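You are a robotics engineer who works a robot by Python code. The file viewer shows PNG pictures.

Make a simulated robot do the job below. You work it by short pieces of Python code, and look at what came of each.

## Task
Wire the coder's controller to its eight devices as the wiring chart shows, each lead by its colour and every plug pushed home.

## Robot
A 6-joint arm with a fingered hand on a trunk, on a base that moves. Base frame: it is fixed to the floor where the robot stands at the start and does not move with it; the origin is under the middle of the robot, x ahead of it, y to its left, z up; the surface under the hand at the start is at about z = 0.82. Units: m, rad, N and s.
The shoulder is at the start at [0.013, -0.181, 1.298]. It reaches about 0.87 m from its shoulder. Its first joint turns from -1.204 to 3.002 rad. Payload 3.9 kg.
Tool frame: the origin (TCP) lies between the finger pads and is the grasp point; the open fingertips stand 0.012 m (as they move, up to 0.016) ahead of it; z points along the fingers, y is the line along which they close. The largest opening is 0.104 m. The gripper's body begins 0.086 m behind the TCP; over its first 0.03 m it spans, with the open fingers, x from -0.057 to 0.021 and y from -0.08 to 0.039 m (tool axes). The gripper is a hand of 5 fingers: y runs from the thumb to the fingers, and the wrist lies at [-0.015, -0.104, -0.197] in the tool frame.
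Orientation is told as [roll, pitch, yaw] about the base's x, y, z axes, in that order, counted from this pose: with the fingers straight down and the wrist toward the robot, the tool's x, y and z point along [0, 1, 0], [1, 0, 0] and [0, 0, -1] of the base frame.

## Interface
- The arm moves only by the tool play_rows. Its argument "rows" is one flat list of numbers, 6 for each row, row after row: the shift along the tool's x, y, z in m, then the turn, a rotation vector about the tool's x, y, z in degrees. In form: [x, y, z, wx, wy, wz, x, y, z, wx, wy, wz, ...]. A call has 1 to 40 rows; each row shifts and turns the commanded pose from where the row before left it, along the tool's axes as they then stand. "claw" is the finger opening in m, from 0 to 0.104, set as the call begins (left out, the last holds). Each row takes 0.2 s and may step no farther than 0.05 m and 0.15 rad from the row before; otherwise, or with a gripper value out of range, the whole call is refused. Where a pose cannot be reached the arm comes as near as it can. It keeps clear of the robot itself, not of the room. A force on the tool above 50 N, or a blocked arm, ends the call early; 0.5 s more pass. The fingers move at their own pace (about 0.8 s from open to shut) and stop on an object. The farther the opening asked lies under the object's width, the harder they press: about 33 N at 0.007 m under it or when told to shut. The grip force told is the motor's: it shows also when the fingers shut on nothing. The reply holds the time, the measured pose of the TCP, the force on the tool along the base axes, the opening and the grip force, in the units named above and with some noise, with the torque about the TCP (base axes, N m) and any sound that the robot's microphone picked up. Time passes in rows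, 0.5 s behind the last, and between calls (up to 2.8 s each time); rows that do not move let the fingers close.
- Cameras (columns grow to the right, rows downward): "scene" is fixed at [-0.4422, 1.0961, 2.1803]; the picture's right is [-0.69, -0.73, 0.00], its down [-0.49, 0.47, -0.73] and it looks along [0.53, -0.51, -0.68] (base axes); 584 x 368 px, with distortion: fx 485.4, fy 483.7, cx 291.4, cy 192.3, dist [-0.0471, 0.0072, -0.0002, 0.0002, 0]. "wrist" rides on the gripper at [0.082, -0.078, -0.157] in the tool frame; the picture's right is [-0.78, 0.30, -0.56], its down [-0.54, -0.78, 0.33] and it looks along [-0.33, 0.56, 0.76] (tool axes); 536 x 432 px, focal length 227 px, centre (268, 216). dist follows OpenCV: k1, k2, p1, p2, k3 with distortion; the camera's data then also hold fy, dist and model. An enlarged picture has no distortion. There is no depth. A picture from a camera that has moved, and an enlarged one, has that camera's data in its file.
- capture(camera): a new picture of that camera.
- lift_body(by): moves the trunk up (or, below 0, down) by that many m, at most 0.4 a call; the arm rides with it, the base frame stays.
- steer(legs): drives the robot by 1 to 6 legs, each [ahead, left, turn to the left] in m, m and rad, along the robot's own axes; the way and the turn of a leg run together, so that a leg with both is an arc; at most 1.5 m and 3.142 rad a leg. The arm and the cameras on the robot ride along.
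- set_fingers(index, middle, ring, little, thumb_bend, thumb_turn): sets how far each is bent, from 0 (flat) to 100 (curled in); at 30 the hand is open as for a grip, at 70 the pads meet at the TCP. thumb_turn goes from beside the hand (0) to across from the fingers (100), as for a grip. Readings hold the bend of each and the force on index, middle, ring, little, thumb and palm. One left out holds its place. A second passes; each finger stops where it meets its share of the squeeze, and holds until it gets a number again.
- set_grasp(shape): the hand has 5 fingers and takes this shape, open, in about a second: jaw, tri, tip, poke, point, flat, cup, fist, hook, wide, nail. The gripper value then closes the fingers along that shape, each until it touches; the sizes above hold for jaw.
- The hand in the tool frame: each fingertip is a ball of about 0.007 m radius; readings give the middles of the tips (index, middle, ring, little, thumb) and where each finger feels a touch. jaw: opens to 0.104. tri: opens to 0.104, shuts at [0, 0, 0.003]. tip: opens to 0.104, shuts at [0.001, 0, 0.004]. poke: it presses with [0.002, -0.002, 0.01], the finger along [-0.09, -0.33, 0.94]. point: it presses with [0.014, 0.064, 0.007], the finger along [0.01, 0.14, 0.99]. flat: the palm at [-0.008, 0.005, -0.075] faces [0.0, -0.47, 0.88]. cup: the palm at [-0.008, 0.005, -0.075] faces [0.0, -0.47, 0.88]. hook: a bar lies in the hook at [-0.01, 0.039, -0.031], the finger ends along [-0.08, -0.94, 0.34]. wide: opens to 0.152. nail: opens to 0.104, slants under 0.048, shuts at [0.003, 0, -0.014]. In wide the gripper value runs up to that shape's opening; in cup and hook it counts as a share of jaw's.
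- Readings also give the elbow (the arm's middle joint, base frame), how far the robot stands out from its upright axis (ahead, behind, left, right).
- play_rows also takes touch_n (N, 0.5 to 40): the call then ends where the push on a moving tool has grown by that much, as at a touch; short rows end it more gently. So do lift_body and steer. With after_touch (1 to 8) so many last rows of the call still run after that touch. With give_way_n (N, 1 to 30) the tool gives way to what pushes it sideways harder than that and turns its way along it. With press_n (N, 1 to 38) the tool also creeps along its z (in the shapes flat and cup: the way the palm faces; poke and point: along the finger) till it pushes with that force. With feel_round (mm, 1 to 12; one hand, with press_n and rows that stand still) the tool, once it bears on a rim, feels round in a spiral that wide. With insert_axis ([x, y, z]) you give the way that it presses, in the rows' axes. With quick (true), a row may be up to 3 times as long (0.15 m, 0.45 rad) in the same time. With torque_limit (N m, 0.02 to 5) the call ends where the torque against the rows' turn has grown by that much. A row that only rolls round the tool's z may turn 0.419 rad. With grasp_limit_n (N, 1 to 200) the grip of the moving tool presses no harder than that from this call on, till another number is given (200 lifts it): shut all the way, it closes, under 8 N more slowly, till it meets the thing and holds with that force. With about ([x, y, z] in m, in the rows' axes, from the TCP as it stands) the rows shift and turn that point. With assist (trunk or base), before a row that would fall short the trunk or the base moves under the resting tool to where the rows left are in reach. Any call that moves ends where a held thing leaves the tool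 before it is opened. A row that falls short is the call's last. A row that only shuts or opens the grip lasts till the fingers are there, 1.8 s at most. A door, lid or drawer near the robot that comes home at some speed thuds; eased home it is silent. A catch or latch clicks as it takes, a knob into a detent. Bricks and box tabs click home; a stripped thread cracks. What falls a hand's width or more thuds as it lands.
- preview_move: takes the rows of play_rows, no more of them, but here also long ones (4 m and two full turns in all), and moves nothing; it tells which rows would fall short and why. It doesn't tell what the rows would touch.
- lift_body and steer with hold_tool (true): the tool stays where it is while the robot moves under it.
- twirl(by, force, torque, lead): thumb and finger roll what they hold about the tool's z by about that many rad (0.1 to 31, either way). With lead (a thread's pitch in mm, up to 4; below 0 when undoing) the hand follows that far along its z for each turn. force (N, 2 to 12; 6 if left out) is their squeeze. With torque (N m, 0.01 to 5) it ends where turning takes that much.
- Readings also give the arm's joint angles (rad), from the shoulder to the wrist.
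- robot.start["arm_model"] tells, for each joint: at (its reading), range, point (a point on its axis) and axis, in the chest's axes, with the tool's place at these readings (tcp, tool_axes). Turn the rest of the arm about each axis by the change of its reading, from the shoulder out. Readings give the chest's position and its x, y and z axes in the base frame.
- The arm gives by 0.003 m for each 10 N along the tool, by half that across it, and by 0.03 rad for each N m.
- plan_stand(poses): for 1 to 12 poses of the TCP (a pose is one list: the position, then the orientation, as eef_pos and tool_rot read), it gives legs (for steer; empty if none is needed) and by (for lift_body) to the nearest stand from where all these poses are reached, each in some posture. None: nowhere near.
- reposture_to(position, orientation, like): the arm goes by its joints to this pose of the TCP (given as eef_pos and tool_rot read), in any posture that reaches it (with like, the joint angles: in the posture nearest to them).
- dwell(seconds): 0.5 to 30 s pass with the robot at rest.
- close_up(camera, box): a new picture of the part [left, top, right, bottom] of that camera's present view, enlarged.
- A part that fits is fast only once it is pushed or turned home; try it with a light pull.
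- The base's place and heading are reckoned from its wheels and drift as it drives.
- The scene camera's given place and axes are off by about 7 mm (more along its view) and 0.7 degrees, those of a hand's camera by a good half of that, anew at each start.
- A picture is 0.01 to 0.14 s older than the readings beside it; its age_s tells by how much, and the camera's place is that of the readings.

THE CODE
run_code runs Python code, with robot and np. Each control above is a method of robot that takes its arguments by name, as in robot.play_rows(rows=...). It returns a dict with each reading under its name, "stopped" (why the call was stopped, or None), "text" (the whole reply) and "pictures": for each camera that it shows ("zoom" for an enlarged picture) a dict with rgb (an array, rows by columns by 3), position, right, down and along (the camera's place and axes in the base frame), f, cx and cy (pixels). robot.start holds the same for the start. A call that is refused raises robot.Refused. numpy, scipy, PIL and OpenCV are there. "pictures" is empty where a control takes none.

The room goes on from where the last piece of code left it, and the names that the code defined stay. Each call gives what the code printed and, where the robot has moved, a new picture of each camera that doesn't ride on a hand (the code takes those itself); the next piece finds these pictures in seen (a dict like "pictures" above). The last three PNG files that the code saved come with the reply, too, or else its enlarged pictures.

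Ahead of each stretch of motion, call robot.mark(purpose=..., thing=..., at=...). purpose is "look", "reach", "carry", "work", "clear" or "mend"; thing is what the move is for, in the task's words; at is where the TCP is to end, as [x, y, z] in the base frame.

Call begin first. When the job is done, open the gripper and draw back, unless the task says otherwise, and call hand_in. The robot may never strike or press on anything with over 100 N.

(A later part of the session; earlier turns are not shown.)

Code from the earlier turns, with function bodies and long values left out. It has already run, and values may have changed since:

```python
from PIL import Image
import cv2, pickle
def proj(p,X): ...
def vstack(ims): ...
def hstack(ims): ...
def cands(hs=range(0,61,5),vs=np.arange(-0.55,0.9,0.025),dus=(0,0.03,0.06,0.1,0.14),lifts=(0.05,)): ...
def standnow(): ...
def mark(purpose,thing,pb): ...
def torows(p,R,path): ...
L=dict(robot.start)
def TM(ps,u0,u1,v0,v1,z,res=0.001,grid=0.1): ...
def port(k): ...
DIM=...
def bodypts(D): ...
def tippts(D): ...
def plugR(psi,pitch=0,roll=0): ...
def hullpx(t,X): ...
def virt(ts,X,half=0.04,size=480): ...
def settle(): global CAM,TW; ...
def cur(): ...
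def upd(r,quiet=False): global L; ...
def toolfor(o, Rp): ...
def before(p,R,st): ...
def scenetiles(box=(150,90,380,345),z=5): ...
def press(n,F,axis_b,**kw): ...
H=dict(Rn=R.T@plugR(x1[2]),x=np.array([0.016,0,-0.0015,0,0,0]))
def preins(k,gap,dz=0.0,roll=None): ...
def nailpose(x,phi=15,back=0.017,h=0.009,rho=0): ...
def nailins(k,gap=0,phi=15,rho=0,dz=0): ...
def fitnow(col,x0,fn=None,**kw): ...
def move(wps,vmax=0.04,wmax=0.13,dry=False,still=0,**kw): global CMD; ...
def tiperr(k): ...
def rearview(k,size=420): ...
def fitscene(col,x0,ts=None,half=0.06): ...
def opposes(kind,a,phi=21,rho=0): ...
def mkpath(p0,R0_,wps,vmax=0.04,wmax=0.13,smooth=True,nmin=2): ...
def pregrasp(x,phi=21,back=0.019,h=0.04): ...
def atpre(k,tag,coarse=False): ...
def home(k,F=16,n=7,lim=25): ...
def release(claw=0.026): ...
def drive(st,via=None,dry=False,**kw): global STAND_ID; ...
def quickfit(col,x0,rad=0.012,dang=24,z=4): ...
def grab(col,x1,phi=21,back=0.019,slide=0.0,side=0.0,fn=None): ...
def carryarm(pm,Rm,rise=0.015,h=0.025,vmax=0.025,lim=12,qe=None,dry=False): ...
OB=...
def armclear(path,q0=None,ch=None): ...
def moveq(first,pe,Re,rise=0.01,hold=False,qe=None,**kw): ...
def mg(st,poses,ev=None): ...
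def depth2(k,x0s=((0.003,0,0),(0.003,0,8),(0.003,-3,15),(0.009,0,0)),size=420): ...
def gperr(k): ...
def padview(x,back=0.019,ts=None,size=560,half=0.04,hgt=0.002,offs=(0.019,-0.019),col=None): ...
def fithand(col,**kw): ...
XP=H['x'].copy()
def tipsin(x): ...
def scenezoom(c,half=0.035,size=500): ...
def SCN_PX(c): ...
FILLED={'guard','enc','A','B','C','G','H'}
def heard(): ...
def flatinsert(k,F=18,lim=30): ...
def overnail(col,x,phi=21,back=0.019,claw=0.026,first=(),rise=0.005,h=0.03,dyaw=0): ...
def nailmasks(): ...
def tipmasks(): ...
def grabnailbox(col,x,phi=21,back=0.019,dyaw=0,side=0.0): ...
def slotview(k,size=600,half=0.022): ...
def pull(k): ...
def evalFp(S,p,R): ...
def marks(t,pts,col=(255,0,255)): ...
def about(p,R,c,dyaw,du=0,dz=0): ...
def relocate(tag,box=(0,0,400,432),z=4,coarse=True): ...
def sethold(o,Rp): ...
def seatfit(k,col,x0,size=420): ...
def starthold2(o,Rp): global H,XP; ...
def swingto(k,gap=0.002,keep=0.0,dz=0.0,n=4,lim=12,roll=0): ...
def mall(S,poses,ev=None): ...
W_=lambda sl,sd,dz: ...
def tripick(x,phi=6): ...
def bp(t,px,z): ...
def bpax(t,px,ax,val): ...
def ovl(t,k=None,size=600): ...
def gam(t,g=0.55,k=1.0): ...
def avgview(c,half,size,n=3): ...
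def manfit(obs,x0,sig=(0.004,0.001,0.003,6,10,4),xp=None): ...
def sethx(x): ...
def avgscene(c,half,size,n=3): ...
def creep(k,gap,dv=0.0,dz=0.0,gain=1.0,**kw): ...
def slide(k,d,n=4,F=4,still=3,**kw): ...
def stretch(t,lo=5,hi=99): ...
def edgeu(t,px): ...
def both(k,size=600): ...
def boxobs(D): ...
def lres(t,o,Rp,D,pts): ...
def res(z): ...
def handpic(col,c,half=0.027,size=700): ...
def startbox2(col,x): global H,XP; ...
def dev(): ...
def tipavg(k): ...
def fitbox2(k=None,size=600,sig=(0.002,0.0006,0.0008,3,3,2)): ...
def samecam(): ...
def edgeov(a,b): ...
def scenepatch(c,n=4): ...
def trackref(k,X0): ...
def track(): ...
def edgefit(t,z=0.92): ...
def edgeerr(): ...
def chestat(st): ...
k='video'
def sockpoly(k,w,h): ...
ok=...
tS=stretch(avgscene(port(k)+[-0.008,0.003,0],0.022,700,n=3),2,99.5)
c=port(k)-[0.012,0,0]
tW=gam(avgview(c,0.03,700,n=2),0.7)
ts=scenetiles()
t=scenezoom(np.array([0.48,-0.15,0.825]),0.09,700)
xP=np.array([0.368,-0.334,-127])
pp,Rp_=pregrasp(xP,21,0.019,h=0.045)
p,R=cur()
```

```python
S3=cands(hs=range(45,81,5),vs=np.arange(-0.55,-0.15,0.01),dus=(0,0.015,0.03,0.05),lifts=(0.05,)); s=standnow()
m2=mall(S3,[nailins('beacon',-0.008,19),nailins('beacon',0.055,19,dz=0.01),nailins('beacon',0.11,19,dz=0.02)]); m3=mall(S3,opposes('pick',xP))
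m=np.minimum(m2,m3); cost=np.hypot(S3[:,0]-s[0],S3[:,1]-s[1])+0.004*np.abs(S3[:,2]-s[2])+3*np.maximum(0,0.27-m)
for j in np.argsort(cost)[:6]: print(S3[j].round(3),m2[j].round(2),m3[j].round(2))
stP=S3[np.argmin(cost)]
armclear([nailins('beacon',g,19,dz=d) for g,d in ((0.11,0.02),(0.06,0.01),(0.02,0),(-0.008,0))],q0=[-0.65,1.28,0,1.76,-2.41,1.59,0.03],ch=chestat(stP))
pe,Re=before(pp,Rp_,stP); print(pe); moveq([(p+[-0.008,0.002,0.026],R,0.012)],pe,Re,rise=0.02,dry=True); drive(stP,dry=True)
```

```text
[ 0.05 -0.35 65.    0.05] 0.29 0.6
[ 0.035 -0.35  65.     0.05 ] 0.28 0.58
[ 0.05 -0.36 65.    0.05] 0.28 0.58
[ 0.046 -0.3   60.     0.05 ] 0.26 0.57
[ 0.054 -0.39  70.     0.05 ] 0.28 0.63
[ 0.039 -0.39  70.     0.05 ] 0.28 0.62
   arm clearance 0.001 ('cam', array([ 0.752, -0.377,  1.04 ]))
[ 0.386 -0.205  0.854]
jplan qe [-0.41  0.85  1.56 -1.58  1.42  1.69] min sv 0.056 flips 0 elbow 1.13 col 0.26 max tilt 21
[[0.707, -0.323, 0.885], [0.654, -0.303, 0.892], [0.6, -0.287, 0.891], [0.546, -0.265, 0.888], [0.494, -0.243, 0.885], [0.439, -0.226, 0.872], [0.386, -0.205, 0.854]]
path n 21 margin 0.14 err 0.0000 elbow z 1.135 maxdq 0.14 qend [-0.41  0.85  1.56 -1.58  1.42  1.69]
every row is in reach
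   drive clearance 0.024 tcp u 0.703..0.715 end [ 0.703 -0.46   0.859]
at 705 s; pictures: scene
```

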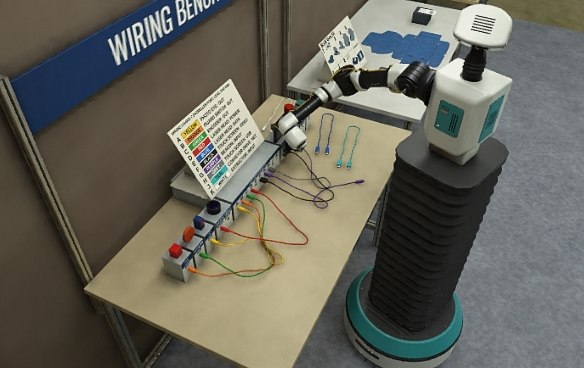

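```python
stP=np.array([0.05,-0.35,65,0.05]); print([round(mg(stP,[q],evalFp),2) for q in (nailins('beacon',-0.008,24),nailins('beacon',0.055,24,dz=0.01),nailins('beacon',0.11,24,dz=0.02))])
armclear([nailins('beacon',g,23,dz=d) for g,d in ((0.11,0.02),(0.06,0.01),(0.02,0),(-0.008,0))],q0=[-0.65,1.28,0,1.76,-2.41,1.59,0.03],ch=chestat(stP))
pp,Rp_=pregrasp(xP,25,0.019,h=0.048); pe,Re=before(pp,Rp_,stP)
mark('clear','black lead plug in the touch screen VIDEO',pe)
release(0.0245); p,R=cur()
moveq([(p+[-0.008,0.002,0.026],R,0.012)],pe,Re,rise=0.02)
t=scenezoom(port('video')+[-0.015,-0.025,0],0.05,600); Image.fromarray(t['rgb']).save('a.png')
mark('reach','purple lead second plug',nailpose(xP,25,0.019)[0]); drive(stP)
```

```text
[0.25, 0.36, 0.34]
   arm clearance 0.008 ('cam', array([ 0.74 , -0.377,  1.041]))
t 706.8 stop None tcp [ 715.5 -325.1  858.4] rd-cam [ 1.5 -2.4 -0.8] F [ 0.8 -0.1  0.7] w 0.0246 g 0.0 ff 0.0 0.1
    ['mean force: [0.39, -0.07, -0.27]']
jplan qe [-0.35  0.82  1.52 -1.6   1.51  1.73] min sv 0.057 flips 0 elbow 1.13 col 0.25 max tilt 25
[[0.707, -0.323, 0.884], [0.654, -0.303, 0.892], [0.599, -0.288, 0.891], [0.546, -0.265, 0.89], [0.493, -0.243, 0.887], [0.438, -0.226, 0.875], [0.386, -0.206, 0.858]]
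t 711.6 stop None tcp [ 387.7 -205.1  858.2] rd-cam [-1.7 -1.2  0.4] F [0.3 0.5 1.3] w 0.0246 g 0.0 ff 0.0 0.0
    miss mm [1.9 0.4 0.6] deg [-0.21 -0.12 -0.36] margin 0.14
   drive clearance 0.024 tcp u 0.387..0.389 end [ 0.387 -0.312  0.858]
t 713.4 stop None tcp [ 387.  -312.2  856.9] rd-cam [-1.8 -1.5  2.5] F [-1.1  0.  -0.5] w 0.0246 g 0.1 ff 0.1 0.0
   stand [ 0.051 -0.345 65.18   0.05 ]
at 713 s; pictures: scene, a.png
```

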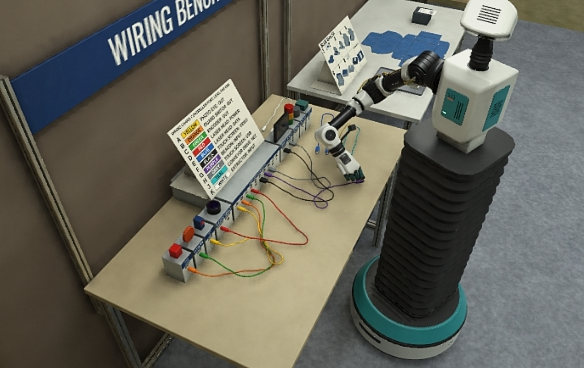

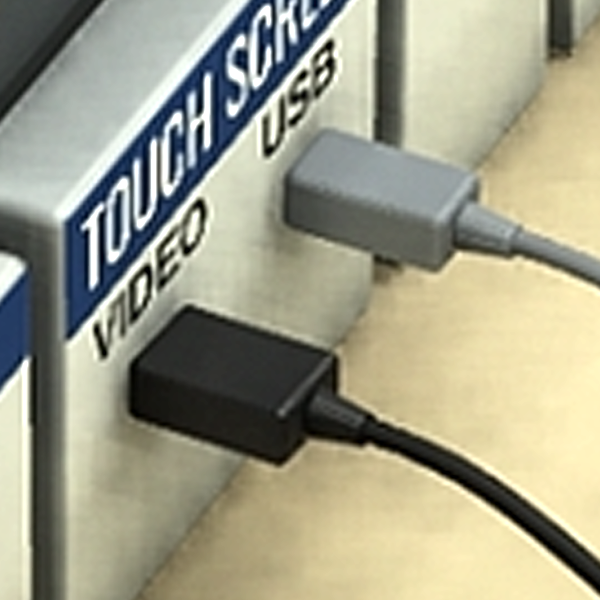

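```python
settle(); x,ts=quickfit('purple',xP); xP,im=fitnow('purple',x,srch=(0.002,0.0012,0.0007)); tipsin(xP)
hstack([im,padview(xP,col='purple',size=420),Image.fromarray(CAM['rgb'])]).save('a.png')
```

```text
coarse purple score 0.82 [ 365.  -331.5 -139. ]
fit [ 366.3 -331. ] [-138.] n 79 rms 0.12
   tips [array([-26.4, -20. ,  49.5]), array([-35.2,  18.9,  51.1])] [0.1, 0.1, 0.0, 0.1, 0.0, 0.0]
at 713 s; pictures: a.png
```

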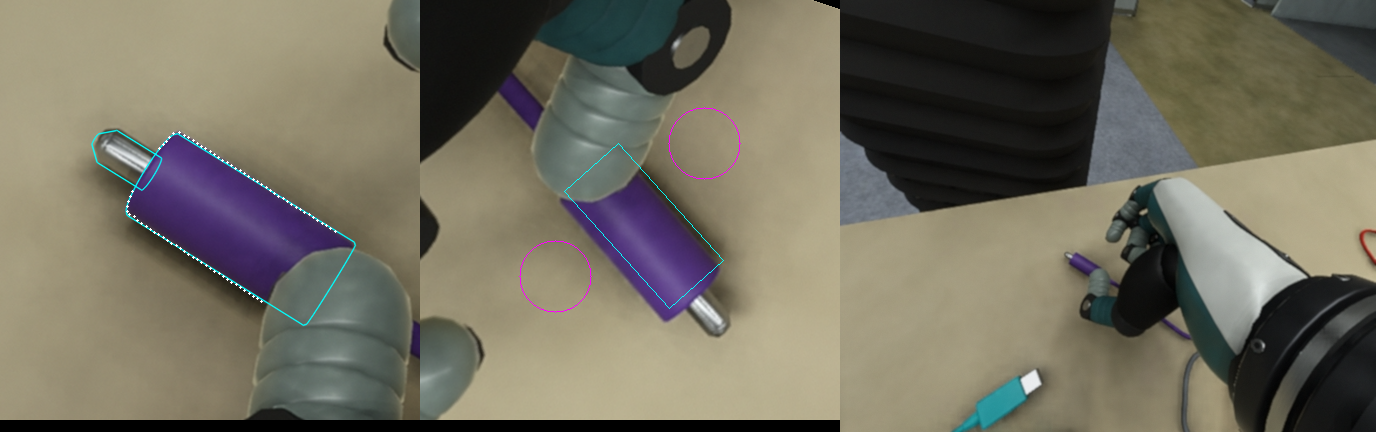

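```python
grab('purple',xP,phi=26); H['roll']=0
pm,Rm=preins('beacon',0.09,dz=0.015); carryarm(pm,Rm,rise=0.012,dry=True)
```

```text
t 715.2 stop None tcp [ 376.2 -320.5  813.8] rd-cam [-1.4 -2.   1.9] F [ 0.4 -0.1 -0.5] w 0.0246 g 0.1 ff 0.0 0.0
    miss mm [-1.8  0.7  0.6] deg [0.02 0.07 0.37] margin 0.52
t 716.0 stop None tcp [ 377.6 -321.   814.1] rd-cam [-2.1 -1.1 -0. ] F [-1.1 -1.   2.8] w 0.025 g 0.2 ff 1.2 1.4
    ['mean force: [-0.21, -0.42, 1.48]', 'touch: [[-0.0028, 0.0175, -0.0083], -, -, -, [-0.0017, -0.0229, -0.0075]]']
   tips z [0.827 0.829] [1.2, 0.1, 0.1, 0.0, 1.4, 0.0]
fit [ 365.9 -330.7] [-137.1] n 92 rms 0.11
t 717.9 stop None tcp [ 378.2 -320.9  813.9] rd-cam [-2.7 -2.2 -0.1] F [0.4 0.1 1.4] w 0.009 g 3.0 ff 6.4 5.3
    ['mean force: [0.02, -0.09, 2.45]', 'touch: [[0.0016, 0.0069, -0.0122], -, -, -, [0.0028, -0.0082, -0.0152]]']
start [18.8 -1.6 -1. ]
in hand: ahead,left,up mm [18.8 -0.1 -0.8] yaw,pitch,roll [ 0.8 -1.4  0.3] n 59 rms 0.16 score 41
jplan qe [-0.6   1.2   1.73 -2.56  1.64  0.05] min sv 0.058 flips 0 elbow 1.13 col 0.26 max tilt 28
[[0.378, -0.321, 0.839], [0.416, -0.345, 0.85], [0.461, -0.365, 0.861], [0.499, -0.389, 0.867], [0.536, -0.418, 0.871], [0.581, -0.441, 0.875], [0.62, -0.456, 0.872]]
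path n 27 margin 0.14 err 0.0000 elbow z 1.118 maxdq 0.10 qend [-0.6   1.2   1.73 -2.56  1.64  0.05]
every row is in reach
at 718 s; pictures: scene, a.png
```

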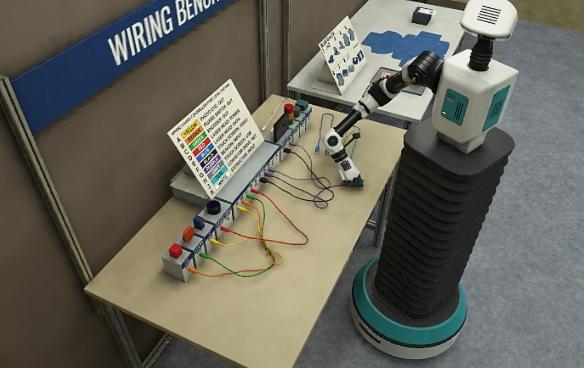

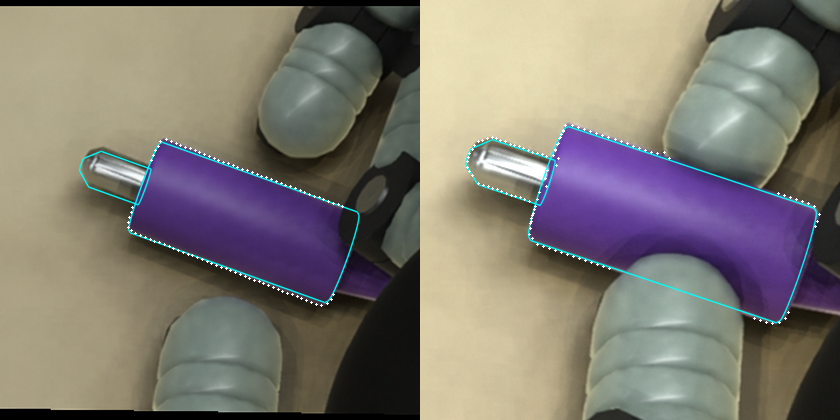

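```python
mark('carry','purple lead plug to the beacon INPUT',preins('beacon',0.045,dz=0.01)[0])
pm,Rm=preins('beacon',0.10,dz=0.015); pm=pm+[0,0.025,0]
carryarm(pm,Rm,rise=0.012,lim=9)
im=atpre('beacon','pb1',coarse=True); ts=scenetiles()
vstack([im,Image.fromarray(np.array(TM(ts,0.36,0.80,-0.65,0.1,0.825,res=0.0007)))]).save('a.png'); print(L['finger forces'])
```

```text
jplan qe [-0.5   1.11  1.75 -2.64  1.75 -0.01] min sv 0.065 flips 0 elbow 1.13 col 0.26 max tilt 27
[[0.378, -0.321, 0.839], [0.417, -0.337, 0.853], [0.456, -0.36, 0.859], [0.495, -0.377, 0.865], [0.53, -0.392, 0.876], [0.569, -0.426, 0.87], [0.61, -0.431, 0.872]]
t 723.9 stop None tcp [ 607.1 -431.6  870.4] rd-cam [ 0.6 -2.1 -0.1] F [-0.5 -0.1 -0.8] w 0.0086 g 4.0 ff 4.1 4.5
    ['touch: [[0.0034, 0.0059, -0.0127], -, -, -, [0.0028, -0.0078, -0.0137]]']
    miss mm [-3.  -0.2 -1.8] deg [-0.19  0.08 -0.33] margin 0.14
in hand: ahead,left,up mm [18.9 -0.  -1.9] yaw,pitch,roll [-2.1  9.2 -0.3] n 25 rms 0.16 score 29
coarse score 2.8 of 4: yaw -0.2 du 1 dv -1
located; shift mm [-0.8 -1. ] yaw 0.27 stand [ 0.051 -0.348 65.252  0.05 ] resid dv,dz {'beacon': (0.2, -0.1), 'extr': (0.0, 0.1), 'conv': (-0.3, 0.2)}
tip - socket mm [-102.8   21.4   17.3] yaw,pitch,roll [-3.  10.5 -0.7]
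[4.1, 0.0, 0.0, 0.0, 4.5, 0.0]
at 731 s; pictures: scene, a.png
```

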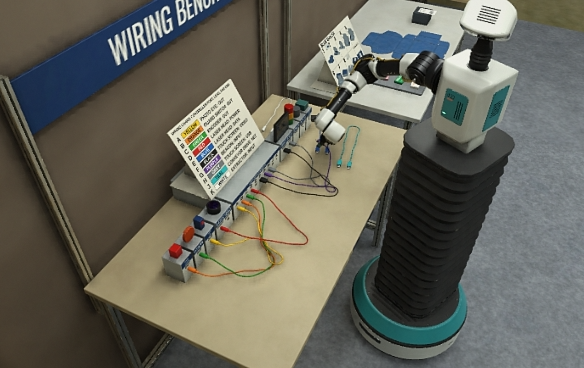

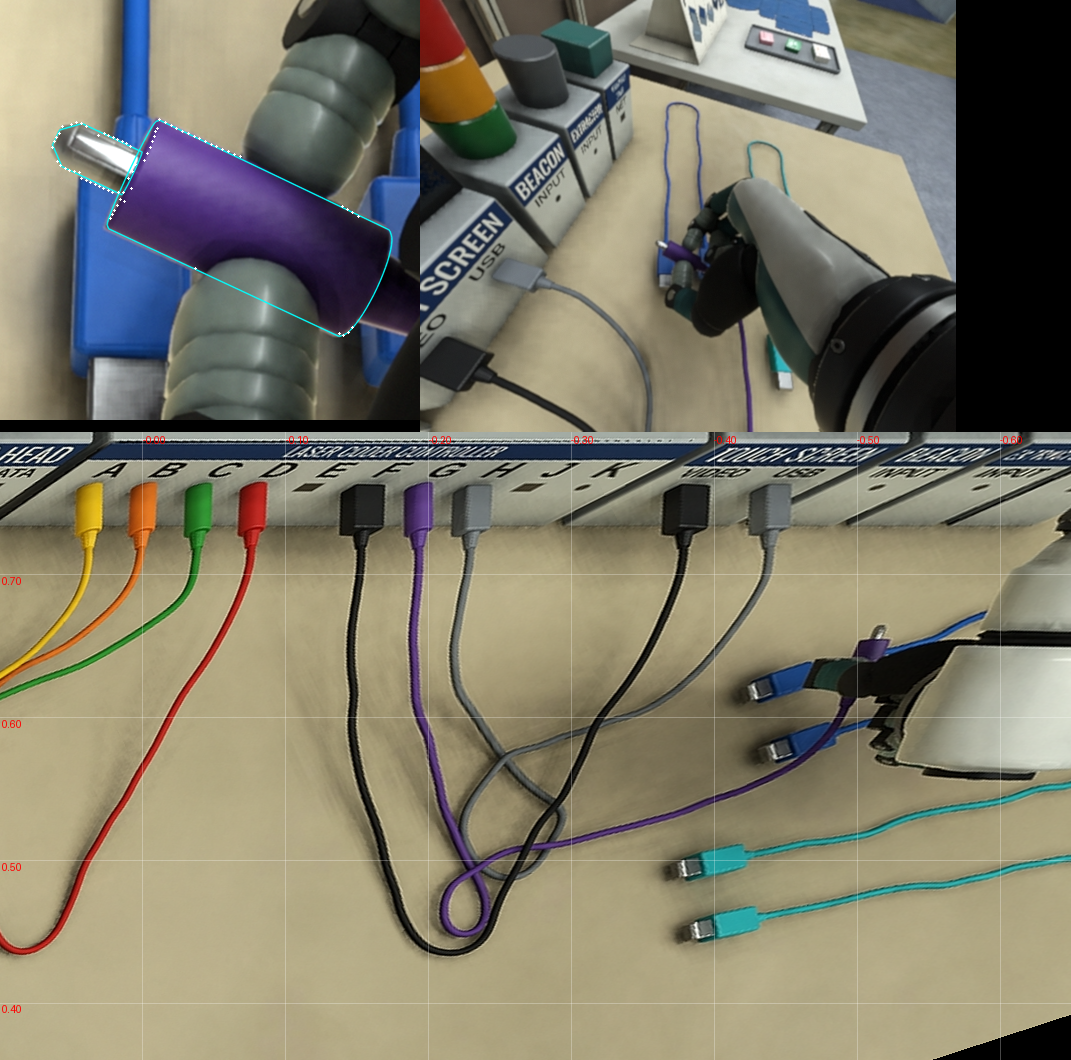

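```python
for ro in (0,8,14,-8):
    H['roll']=ro; ps=[preins('beacon',g,dz=d) for g,d in ((0.06,0.008),(0.02,0),(-0.014,0))]; print(ro,round(mg(standnow(),ps,evalFp),2),'lean',np.degrees(np.arcsin(ps[-1][1][0,2])).round(1)); armclear(ps)
sc=scenetiles(box=(262,90,322,150),z=6); tB=virt(sc,np.array([0.78,-0.40,0.97]),0.11,800); Image.fromarray(tB['rgb']).save('a.png')
```

```text
0 0.35 lean 16.8
   arm clearance 0.002 ('cam', array([ 0.75 , -0.379,  1.04 ]))
8 -0.03 lean 16.8
   arm clearance 0.011 ('cam', array([ 0.75 , -0.403,  1.049]))
14 -1.0 lean 16.8
   arm clearance 0.010 ('cam', array([ 0.75 , -0.422,  1.054]))
-8 0.17 lean 16.8
   arm clearance -0.009 ('cam', array([ 0.75 , -0.356,  1.028]))
at 731 s; pictures: a.png
```

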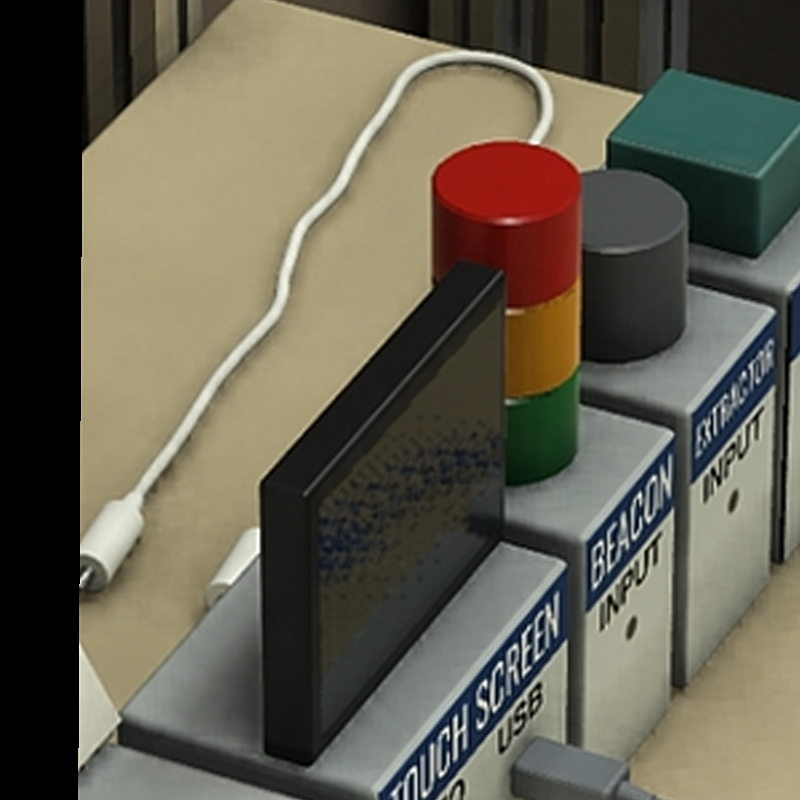

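```python
b1=bpax(tB,(308,766),2,0.921); b2=bpax(tB,(503,541),2,0.921); print(b1.round(3),b2.round(3), bpax(tB,(305,494),1,b1[1]).round(3), bpax(tB,(504,271),1,b2[1]).round(3), bpax(tB,(265,754),2,0.921).round(3))
print('beacon top centre',bpax(tB,(507,181),1,-0.456).round(3),'extr',bpax(tB,(622,210),1,-0.526).round(3))
```

```text
[ 0.757 -0.297  0.921] [ 0.755 -0.414  0.921] [ 0.756 -0.297  1.01 ] [ 0.755 -0.414  1.011] [ 0.769 -0.297  0.921]
beacon top centre [ 0.774 -0.456  1.011] extr [ 0.771 -0.526  0.961]
at 731 s; pictures: none, as the robot has not moved
```

```python
OB[1]=([0.755,-0.415,0.92],[0.771,-0.296,1.011]); OB[2]=([0.752,-0.478,0.92],[0.797,-0.434,1.012]); OB[3]=([0.749,-0.548,0.92],[0.795,-0.504,0.962])
def preinsk(k,gap,keep,roll,dz=0):
    Rp=plugR(0,keep,roll); return toolfor(port(k)+[-gap,0,dz]-Rp[:,0]*DIM[H['col']]['Lt'],Rp)
H['roll']=3; k='beacon'; ps=[preinsk(k,g,3,3,d) for g,d in ((0.035,0.002),(0.006,0),(-0.014,0))]; print(round(mg(standnow(),ps,evalFp),2)); armclear(ps)
mark('work','purple lead plug into the beacon INPUT',ps[-1][0])
move([ps[0]+(0.012,),ps[1]+(0.008,)],touch_n=3)
im=fithand('purple',xprior=XP,size=500); tiperr(k); tipavg(k); ts=scenetiles()
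hstack([im,Image.fromarray(np.array(TM(ts,0.40,0.80,-0.62,0.0,0.825,res=0.0007)))]).save('a.png')
```

```text
0.39
   arm clearance 0.011 ('cam', array([ 0.741, -0.388,  1.044]))
t 735.7 stop None tcp [ 699.9 -456.7  855.6] rd-cam [ 1.9 -2.3  0.4] F [ 0.2 -0.5 -0.3] w 0.0075 g 4.4 ff 3.9 3.9
    ['touch: [[0.0028, 0.0048, -0.0109], -, -, -, [0.0001, -0.0074, -0.0099]]']
    miss mm [-2.2 -1.2 -0.9] deg [ 0.38  0.16 -0.06] margin 0.23
in hand: ahead,left,up mm [19.3  0.6 -3.5] yaw,pitch,roll [-6.3 18.1 -0.9] n 58 rms 0.12 score 54
tip - socket mm [-7.7 -3.1  1.9] yaw,pitch,roll [-4.8 11.5  2.3]
   averaged tip - socket [-7.3 -3.   2.1]
at 736 s; pictures: scene, a.png
```

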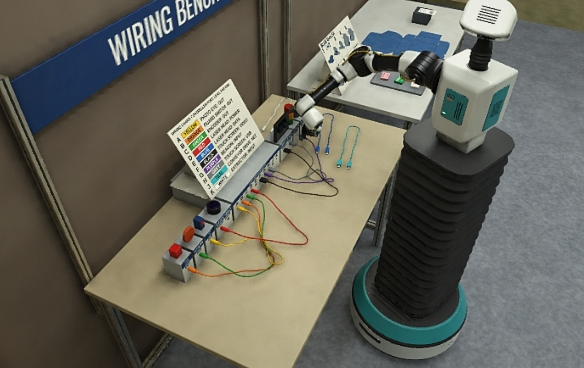

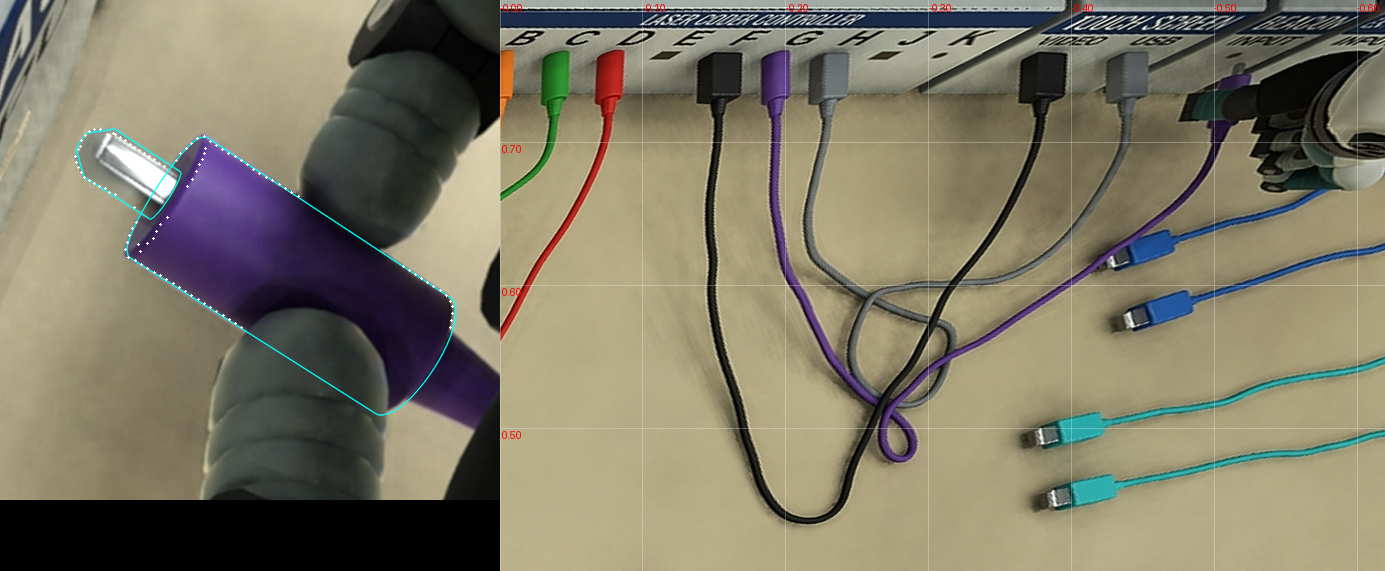

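```python
def ovr(t,k,size=700):
    p,R=cur(); o=p+R@H['o']; Rp=R@H['R']; D=DIM[H['col']]; im=np.ascontiguousarray(t['rgb']).copy()
    for X,c in ((tippts(D),(255,0,255)),(bodypts(D),(255,255,0))): cv2.polylines(im,[np.int32(np.round(hullpx(t,X@Rp.T+o)*8)).reshape(-1,2)],True,c,1,cv2.LINE_AA,3)
    a=np.linspace(0,2*np.pi,24); cv2.polylines(im,[np.int32(np.round(proj(t,port(k)+0.0035*np.c_[0*a,np.cos(a),np.sin(a)])*8))],True,(0,255,255),1,cv2.LINE_AA,3)
    return Image.fromarray(im).resize((size,size))
c=port(k)-[0.006,0,0]; tW=stretch(avgview(c,0.014,700,n=2),1,99.5); tS=stretch(avgscene(port(k)+[-0.01,0,0],0.018,700,n=5),2,99.5)
hstack([ovr(tW,k),ovr(tS,k)]).save('a.png')
```

```text
at 736 s; pictures: a.png
```

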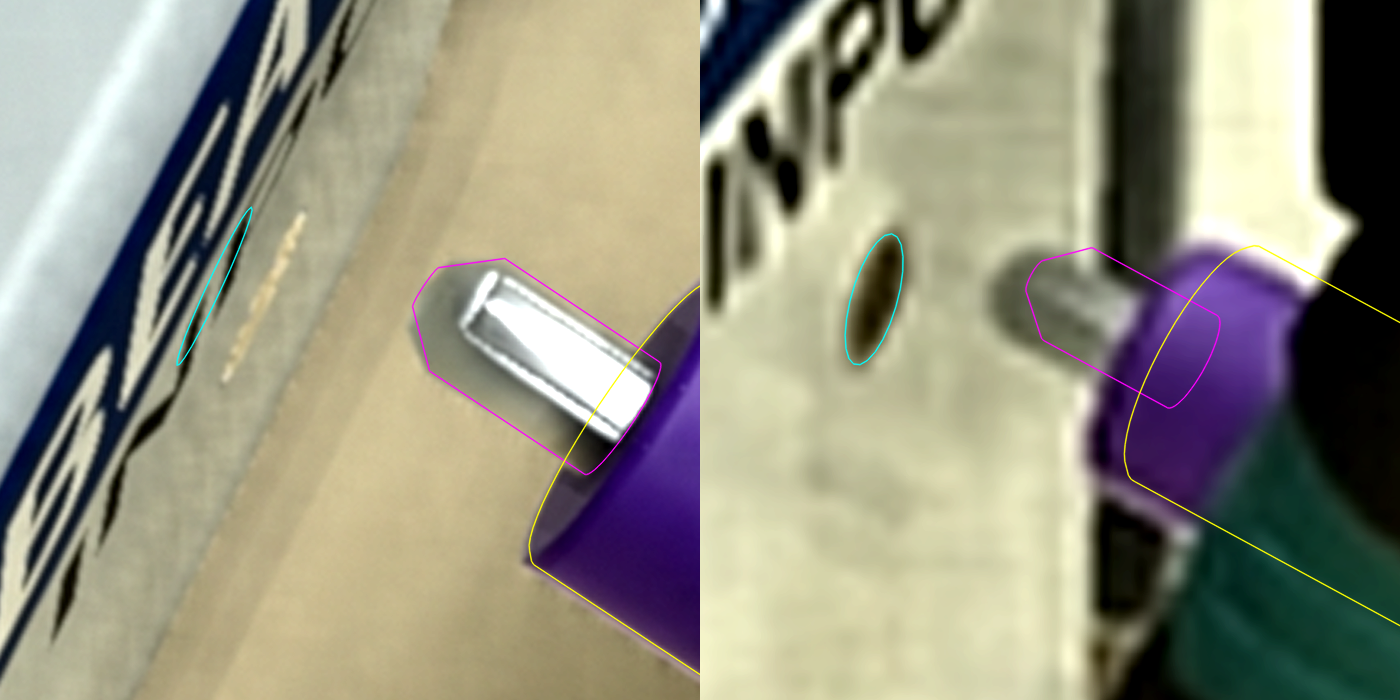

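```python
def solveD(tW,yw,tS,ys):
    M=np.array([tW['right'],tW['down'],tS['right'],tS['down']]); y=np.r_[yw,ys]/1000; Wt=np.array([1/0.2,1/0.2,1/0.4,1/0.4])
    D=np.linalg.lstsq(M*Wt[:,None],y*Wt,rcond=None)[0]; print('D',(D*1000).round(1),'res',((M@D-y)*1000).round(1)); return D
D=solveD(tW,[-1.96,-0.44],tS,[-2.05,0.0]); X=tiperr(k)+D; print(X*1000)
p,R=cur(); tip=p+R@H['o']+(R@H['R'])[:,0]*0.0095; Rr=plugR(3,-3); pn=tip+Rr@(p-tip); Rn=Rr@R
d1=np.array([-0.002-X[0],-X[1],0.0002-X[2]]); armclear([(pn+d1+[0.015,0,0.004],Rn)])
move([(pn+d1,Rn),(pn+d1+[0.008,0,0.0008],Rn)],vmax=0.002,wmax=0.03,touch_n=3.5); tiperr(k); tipavg(k)
c=port(k)-[0.012,0,0]; tW=gam(avgview(c,0.025,700,n=2),0.8); tS=stretch(avgscene(port(k)+[-0.01,0,0],0.018,700,n=4),2,99.5)
hstack([ovr(tW,k),ovr(tS,k)]).save('a.png')
```

```text
D [ 2.   0.3 -0.4] res [-0.   0.   0.1 -0. ]
tip - socket mm [-7.7 -3.1  1.9] yaw,pitch,roll [-4.8 11.5  2.3]
[-5.722 -2.74   1.522]
   arm clearance 0.012 ('cam', array([ 0.743, -0.388,  1.046]))
t 738.6 stop stopped in row 8: the force on the tool changed by as much as was asked; the commanded pose now lies on the row's line, as far along as the tool got tcp [ 710.4 -455.1  856.4] rd-cam [ 1.6 -2.5  0.1] F [-1.7 -1.4 -1. ] w 0.0074 g 8.9 ff 8.4 6.0
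    ['touch: [[0.0069, 0.006, -0.0084], -, -, -, [0.0007, -0.0083, -0.0104]]', "stopped in row 8: the force on the tool changed by as much as was asked; the commanded pose now lies on the row's line, as far along as the tool got"]
    miss mm [-0.2  0.3 -0.1] deg [-0.07 -0.08  0.01] margin 0.44
tip - socket mm [3.8 0.  1.3] yaw,pitch,roll [-1.7  8.6  2. ]
   averaged tip - socket [ 4.1 -0.   1.3]
at 739 s; pictures: scene, a.png
```

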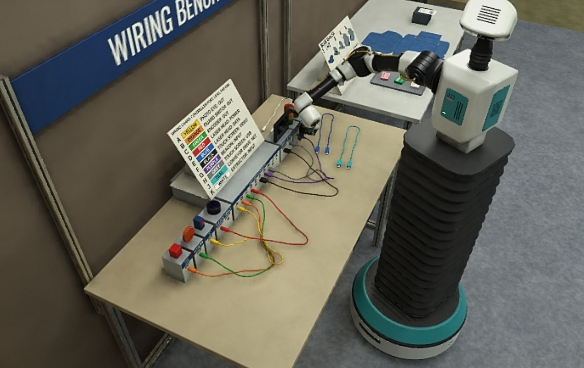

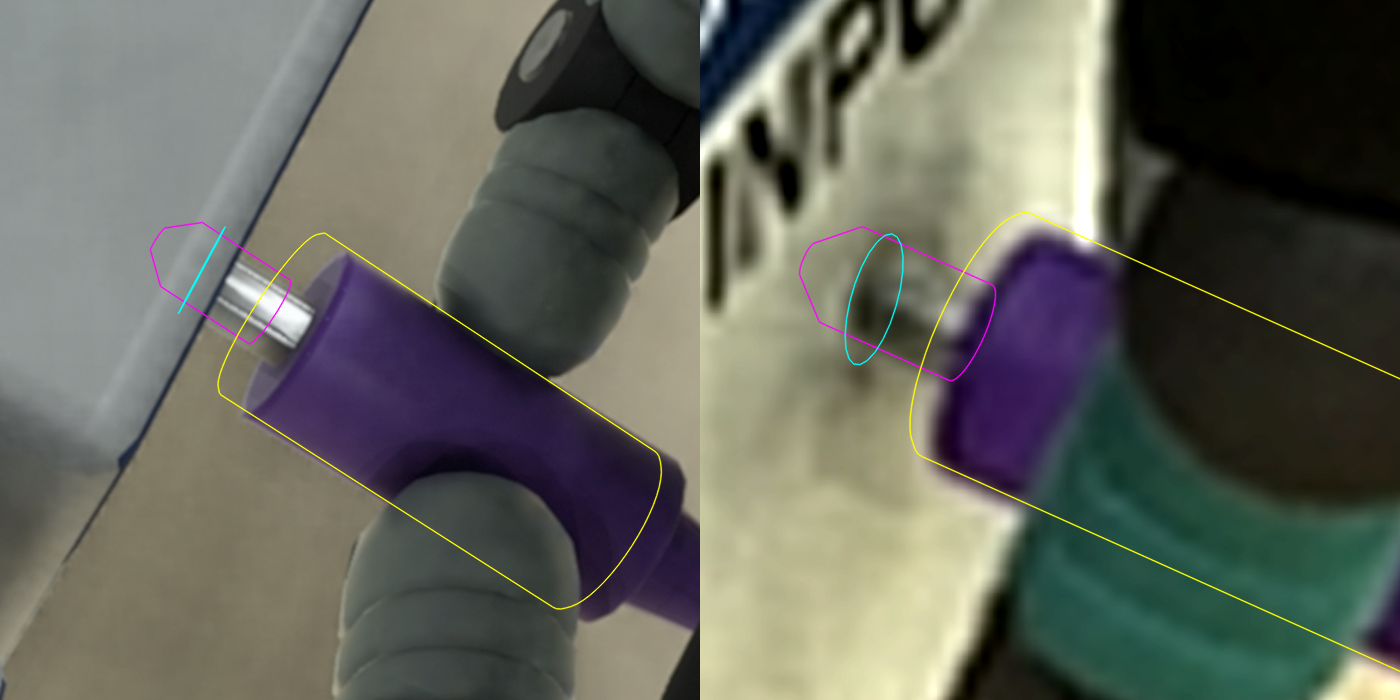

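```python
im=fithand('purple',xprior=H['x'],size=500); tiperr(k); g=gperr(k); print(g*1000)
x,im2=depth2(k,x0s=((0.002,-2,8),(0.002,0,12)),size=500); hstack([im,im2]).save('a.png')
```

```text
in hand: ahead,left,up mm [16.7  0.5 -3.9] yaw,pitch,roll [-4.9 19.5 -1.3] n 57 rms 0.10 score 56
tip - socket mm [1.2 0.6 1.2] yaw,pitch,roll [-0.4 10.1  1.8]
[-24.581   0.747  -3.411]
depth mm, yaw, pitch [ 1.2 -1.3  9.7] 57 0.16
depth mm, yaw, pitch [ 1.2 -0.9  9.7] 57 0.16
at 739 s; pictures: a.png
```

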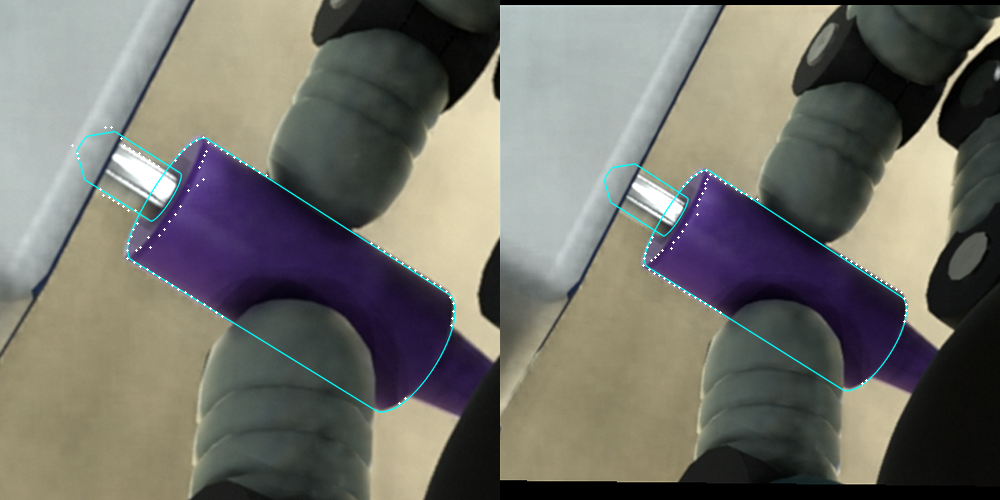

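```python
def pressmove(wps,F,vmax=0.0015,wmax=0.03,still=1,**kw):
    p,R=cur(); path=mkpath(p,R,wps,vmax,wmax); rows=torows(p,R,path)+[0.]*6*still
    return upd(robot.play_rows(rows=rows,press_n=F,insert_axis=[float(q) for q in R.T@np.array([1.,0,0])],**kw))
p,R=cur(); c=port(k)+[0.001,0,0]; Rr=plugR(0,-5); pn=c+Rr@(p-c)+[0,-0.0003,0.0018]; Rn=Rr@R; print(pn-p); armclear([(pn+[0.011,0,0],Rn)])
pressmove([(pn,Rn)],3,claw=0.0,grasp_limit_n=12)
im=fithand('purple',x0=H['x']+[0,0,0,0,-3,0],xprior=H['x'],size=500); tiperr(k); g=gperr(k); print(g*1000)
tS=stretch(avgscene(port(k)+[-0.014,0,0],0.022,500,n=4),2,99.5); hstack([im,Image.fromarray(tS['rgb']),ovr(tS,k,500)]).save('a.png')
```

```text
[-0.001 -0.     0.004]
   arm clearance 0.008 ('cam', array([ 0.762, -0.387,  1.044]))
t 740.0 stop None tcp [ 711.4 -454.7  861.3] rd-cam [ 0.8 -3.4  0.1] F [-3.2 -1.9 -1.4] w 0.0068 g 12.3 ff 9.9 8.2
    ['touch: [[0.0065, 0.005, -0.0083], -, -, -, [0.0002, -0.0084, -0.0099]]']
in hand: ahead,left,up mm [16.4  0.5 -4.3] yaw,pitch,roll [-6.2 14.  -1.6] n 54 rms 0.25 score 34
tip - socket mm [2.8 0.5 0.7] yaw,pitch,roll [-1.5 -0.5  1.1]
[-23.088   1.21    0.963]
at 740 s; pictures: scene, a.png
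```

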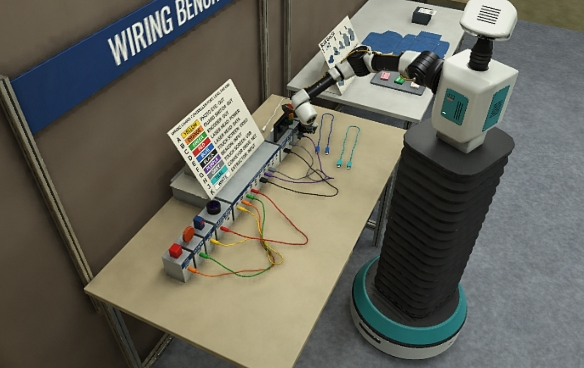

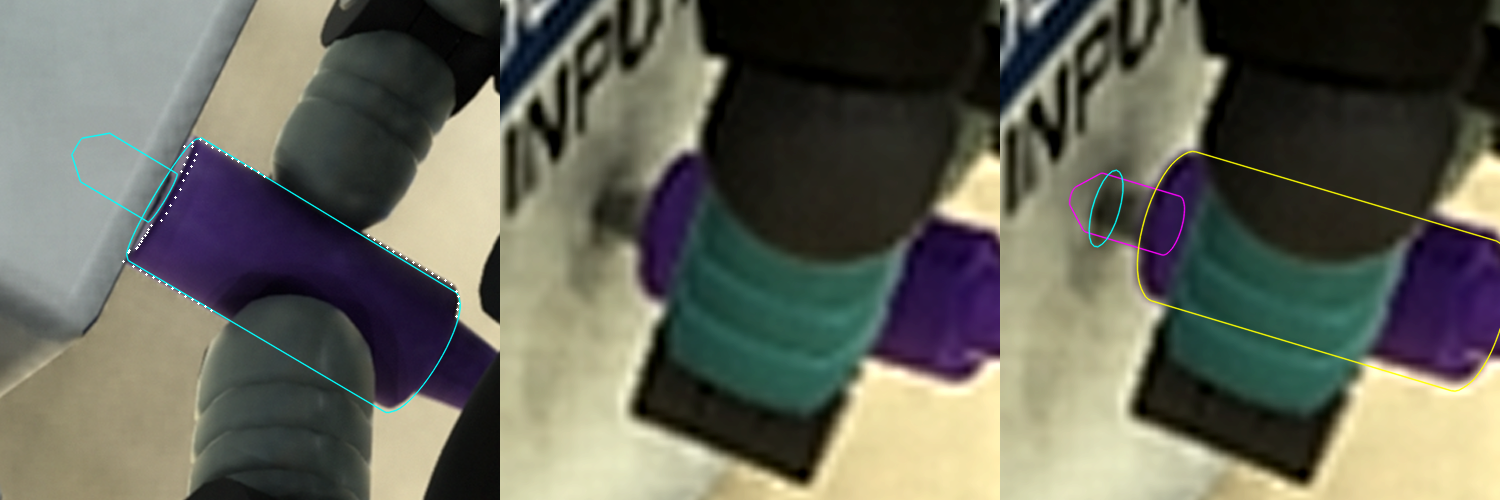

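```python
ok,e=home(k,17,5,lim=26); print(ok)
tS=stretch(avgscene(port(k)+[-0.014,0,0],0.022,600,n=4),2,99.5); hstack([rearview(k,600),Image.fromarray(tS['rgb']),ovr(tS,k,600)]).save('a.png')
```

```text
t 741.5 stop None tcp [ 716.1 -456.   860.3] rd-cam [ 1.2 -1.9 -0.3] F [-9.  -2.3 -0.9] w 0.0054 g 25.9 ff 23.8 22.3
    ['mean force: [-7.53, -4.79, -0.6]', 'touch: [[0.0016, 0.0049, -0.0086], -, -, -, [0.0009, -0.0079, -0.0104]]']
tip - socket mm [ 7.6 -0.8 -0.3] yaw,pitch,roll [-1.5 -0.7  1.2]
False
at 742 s; pictures: scene, a.png
```

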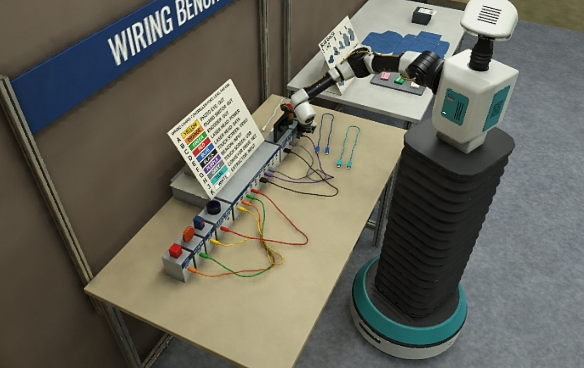

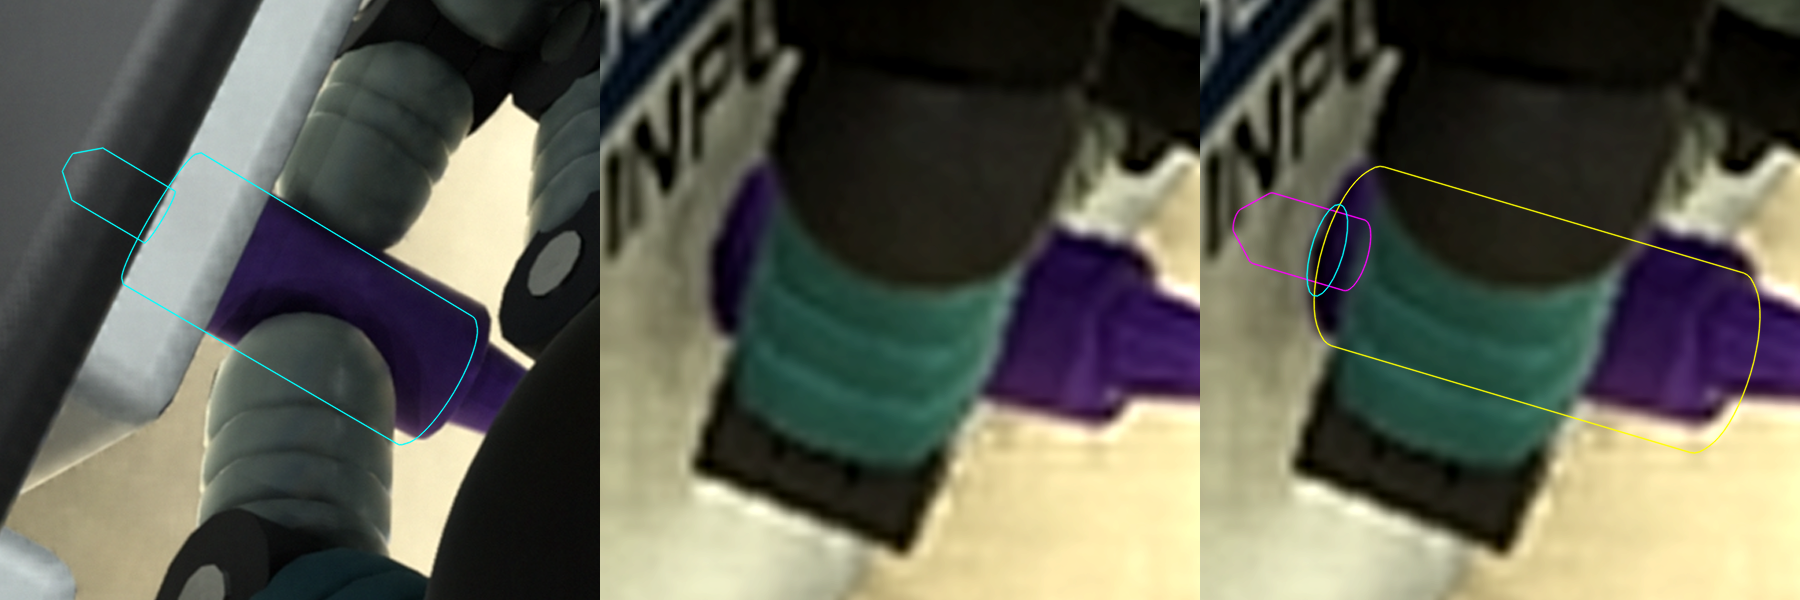

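```python
e=slide(k,[0,0.0003,-0.0004],n=1,F=20,still=4,claw=0.0,grasp_limit_n=28); ok='snap' in L['text']; print(ok)
tS=stretch(avgscene(port(k)+[-0.014,0,0],0.022,600,n=4),2,99.5); hstack([rearview(k,600),Image.fromarray(tS['rgb']),ovr(tS,k,600)]).save('a.png')
```

```text
t 742.7 stop None tcp [ 718.7 -456.5  859.1] rd-cam [ 2.7 -1.   0.7] F [-18.7  -2.4  -2.6] w 0.0052 g 28.0 ff 27.6 24.5
    ['mean force: [-13.55, -8.1, -1.58]', 'touch: [[0.0027, 0.0051, -0.0096], -, -, -, [-0.0011, -0.0063, -0.01]]', 'heard: snap']
tip - socket mm [10.2 -1.4 -1.5] yaw,pitch,roll [-1.7 -0.7  1.2]
True
at 743 s; pictures: scene, a.png
```

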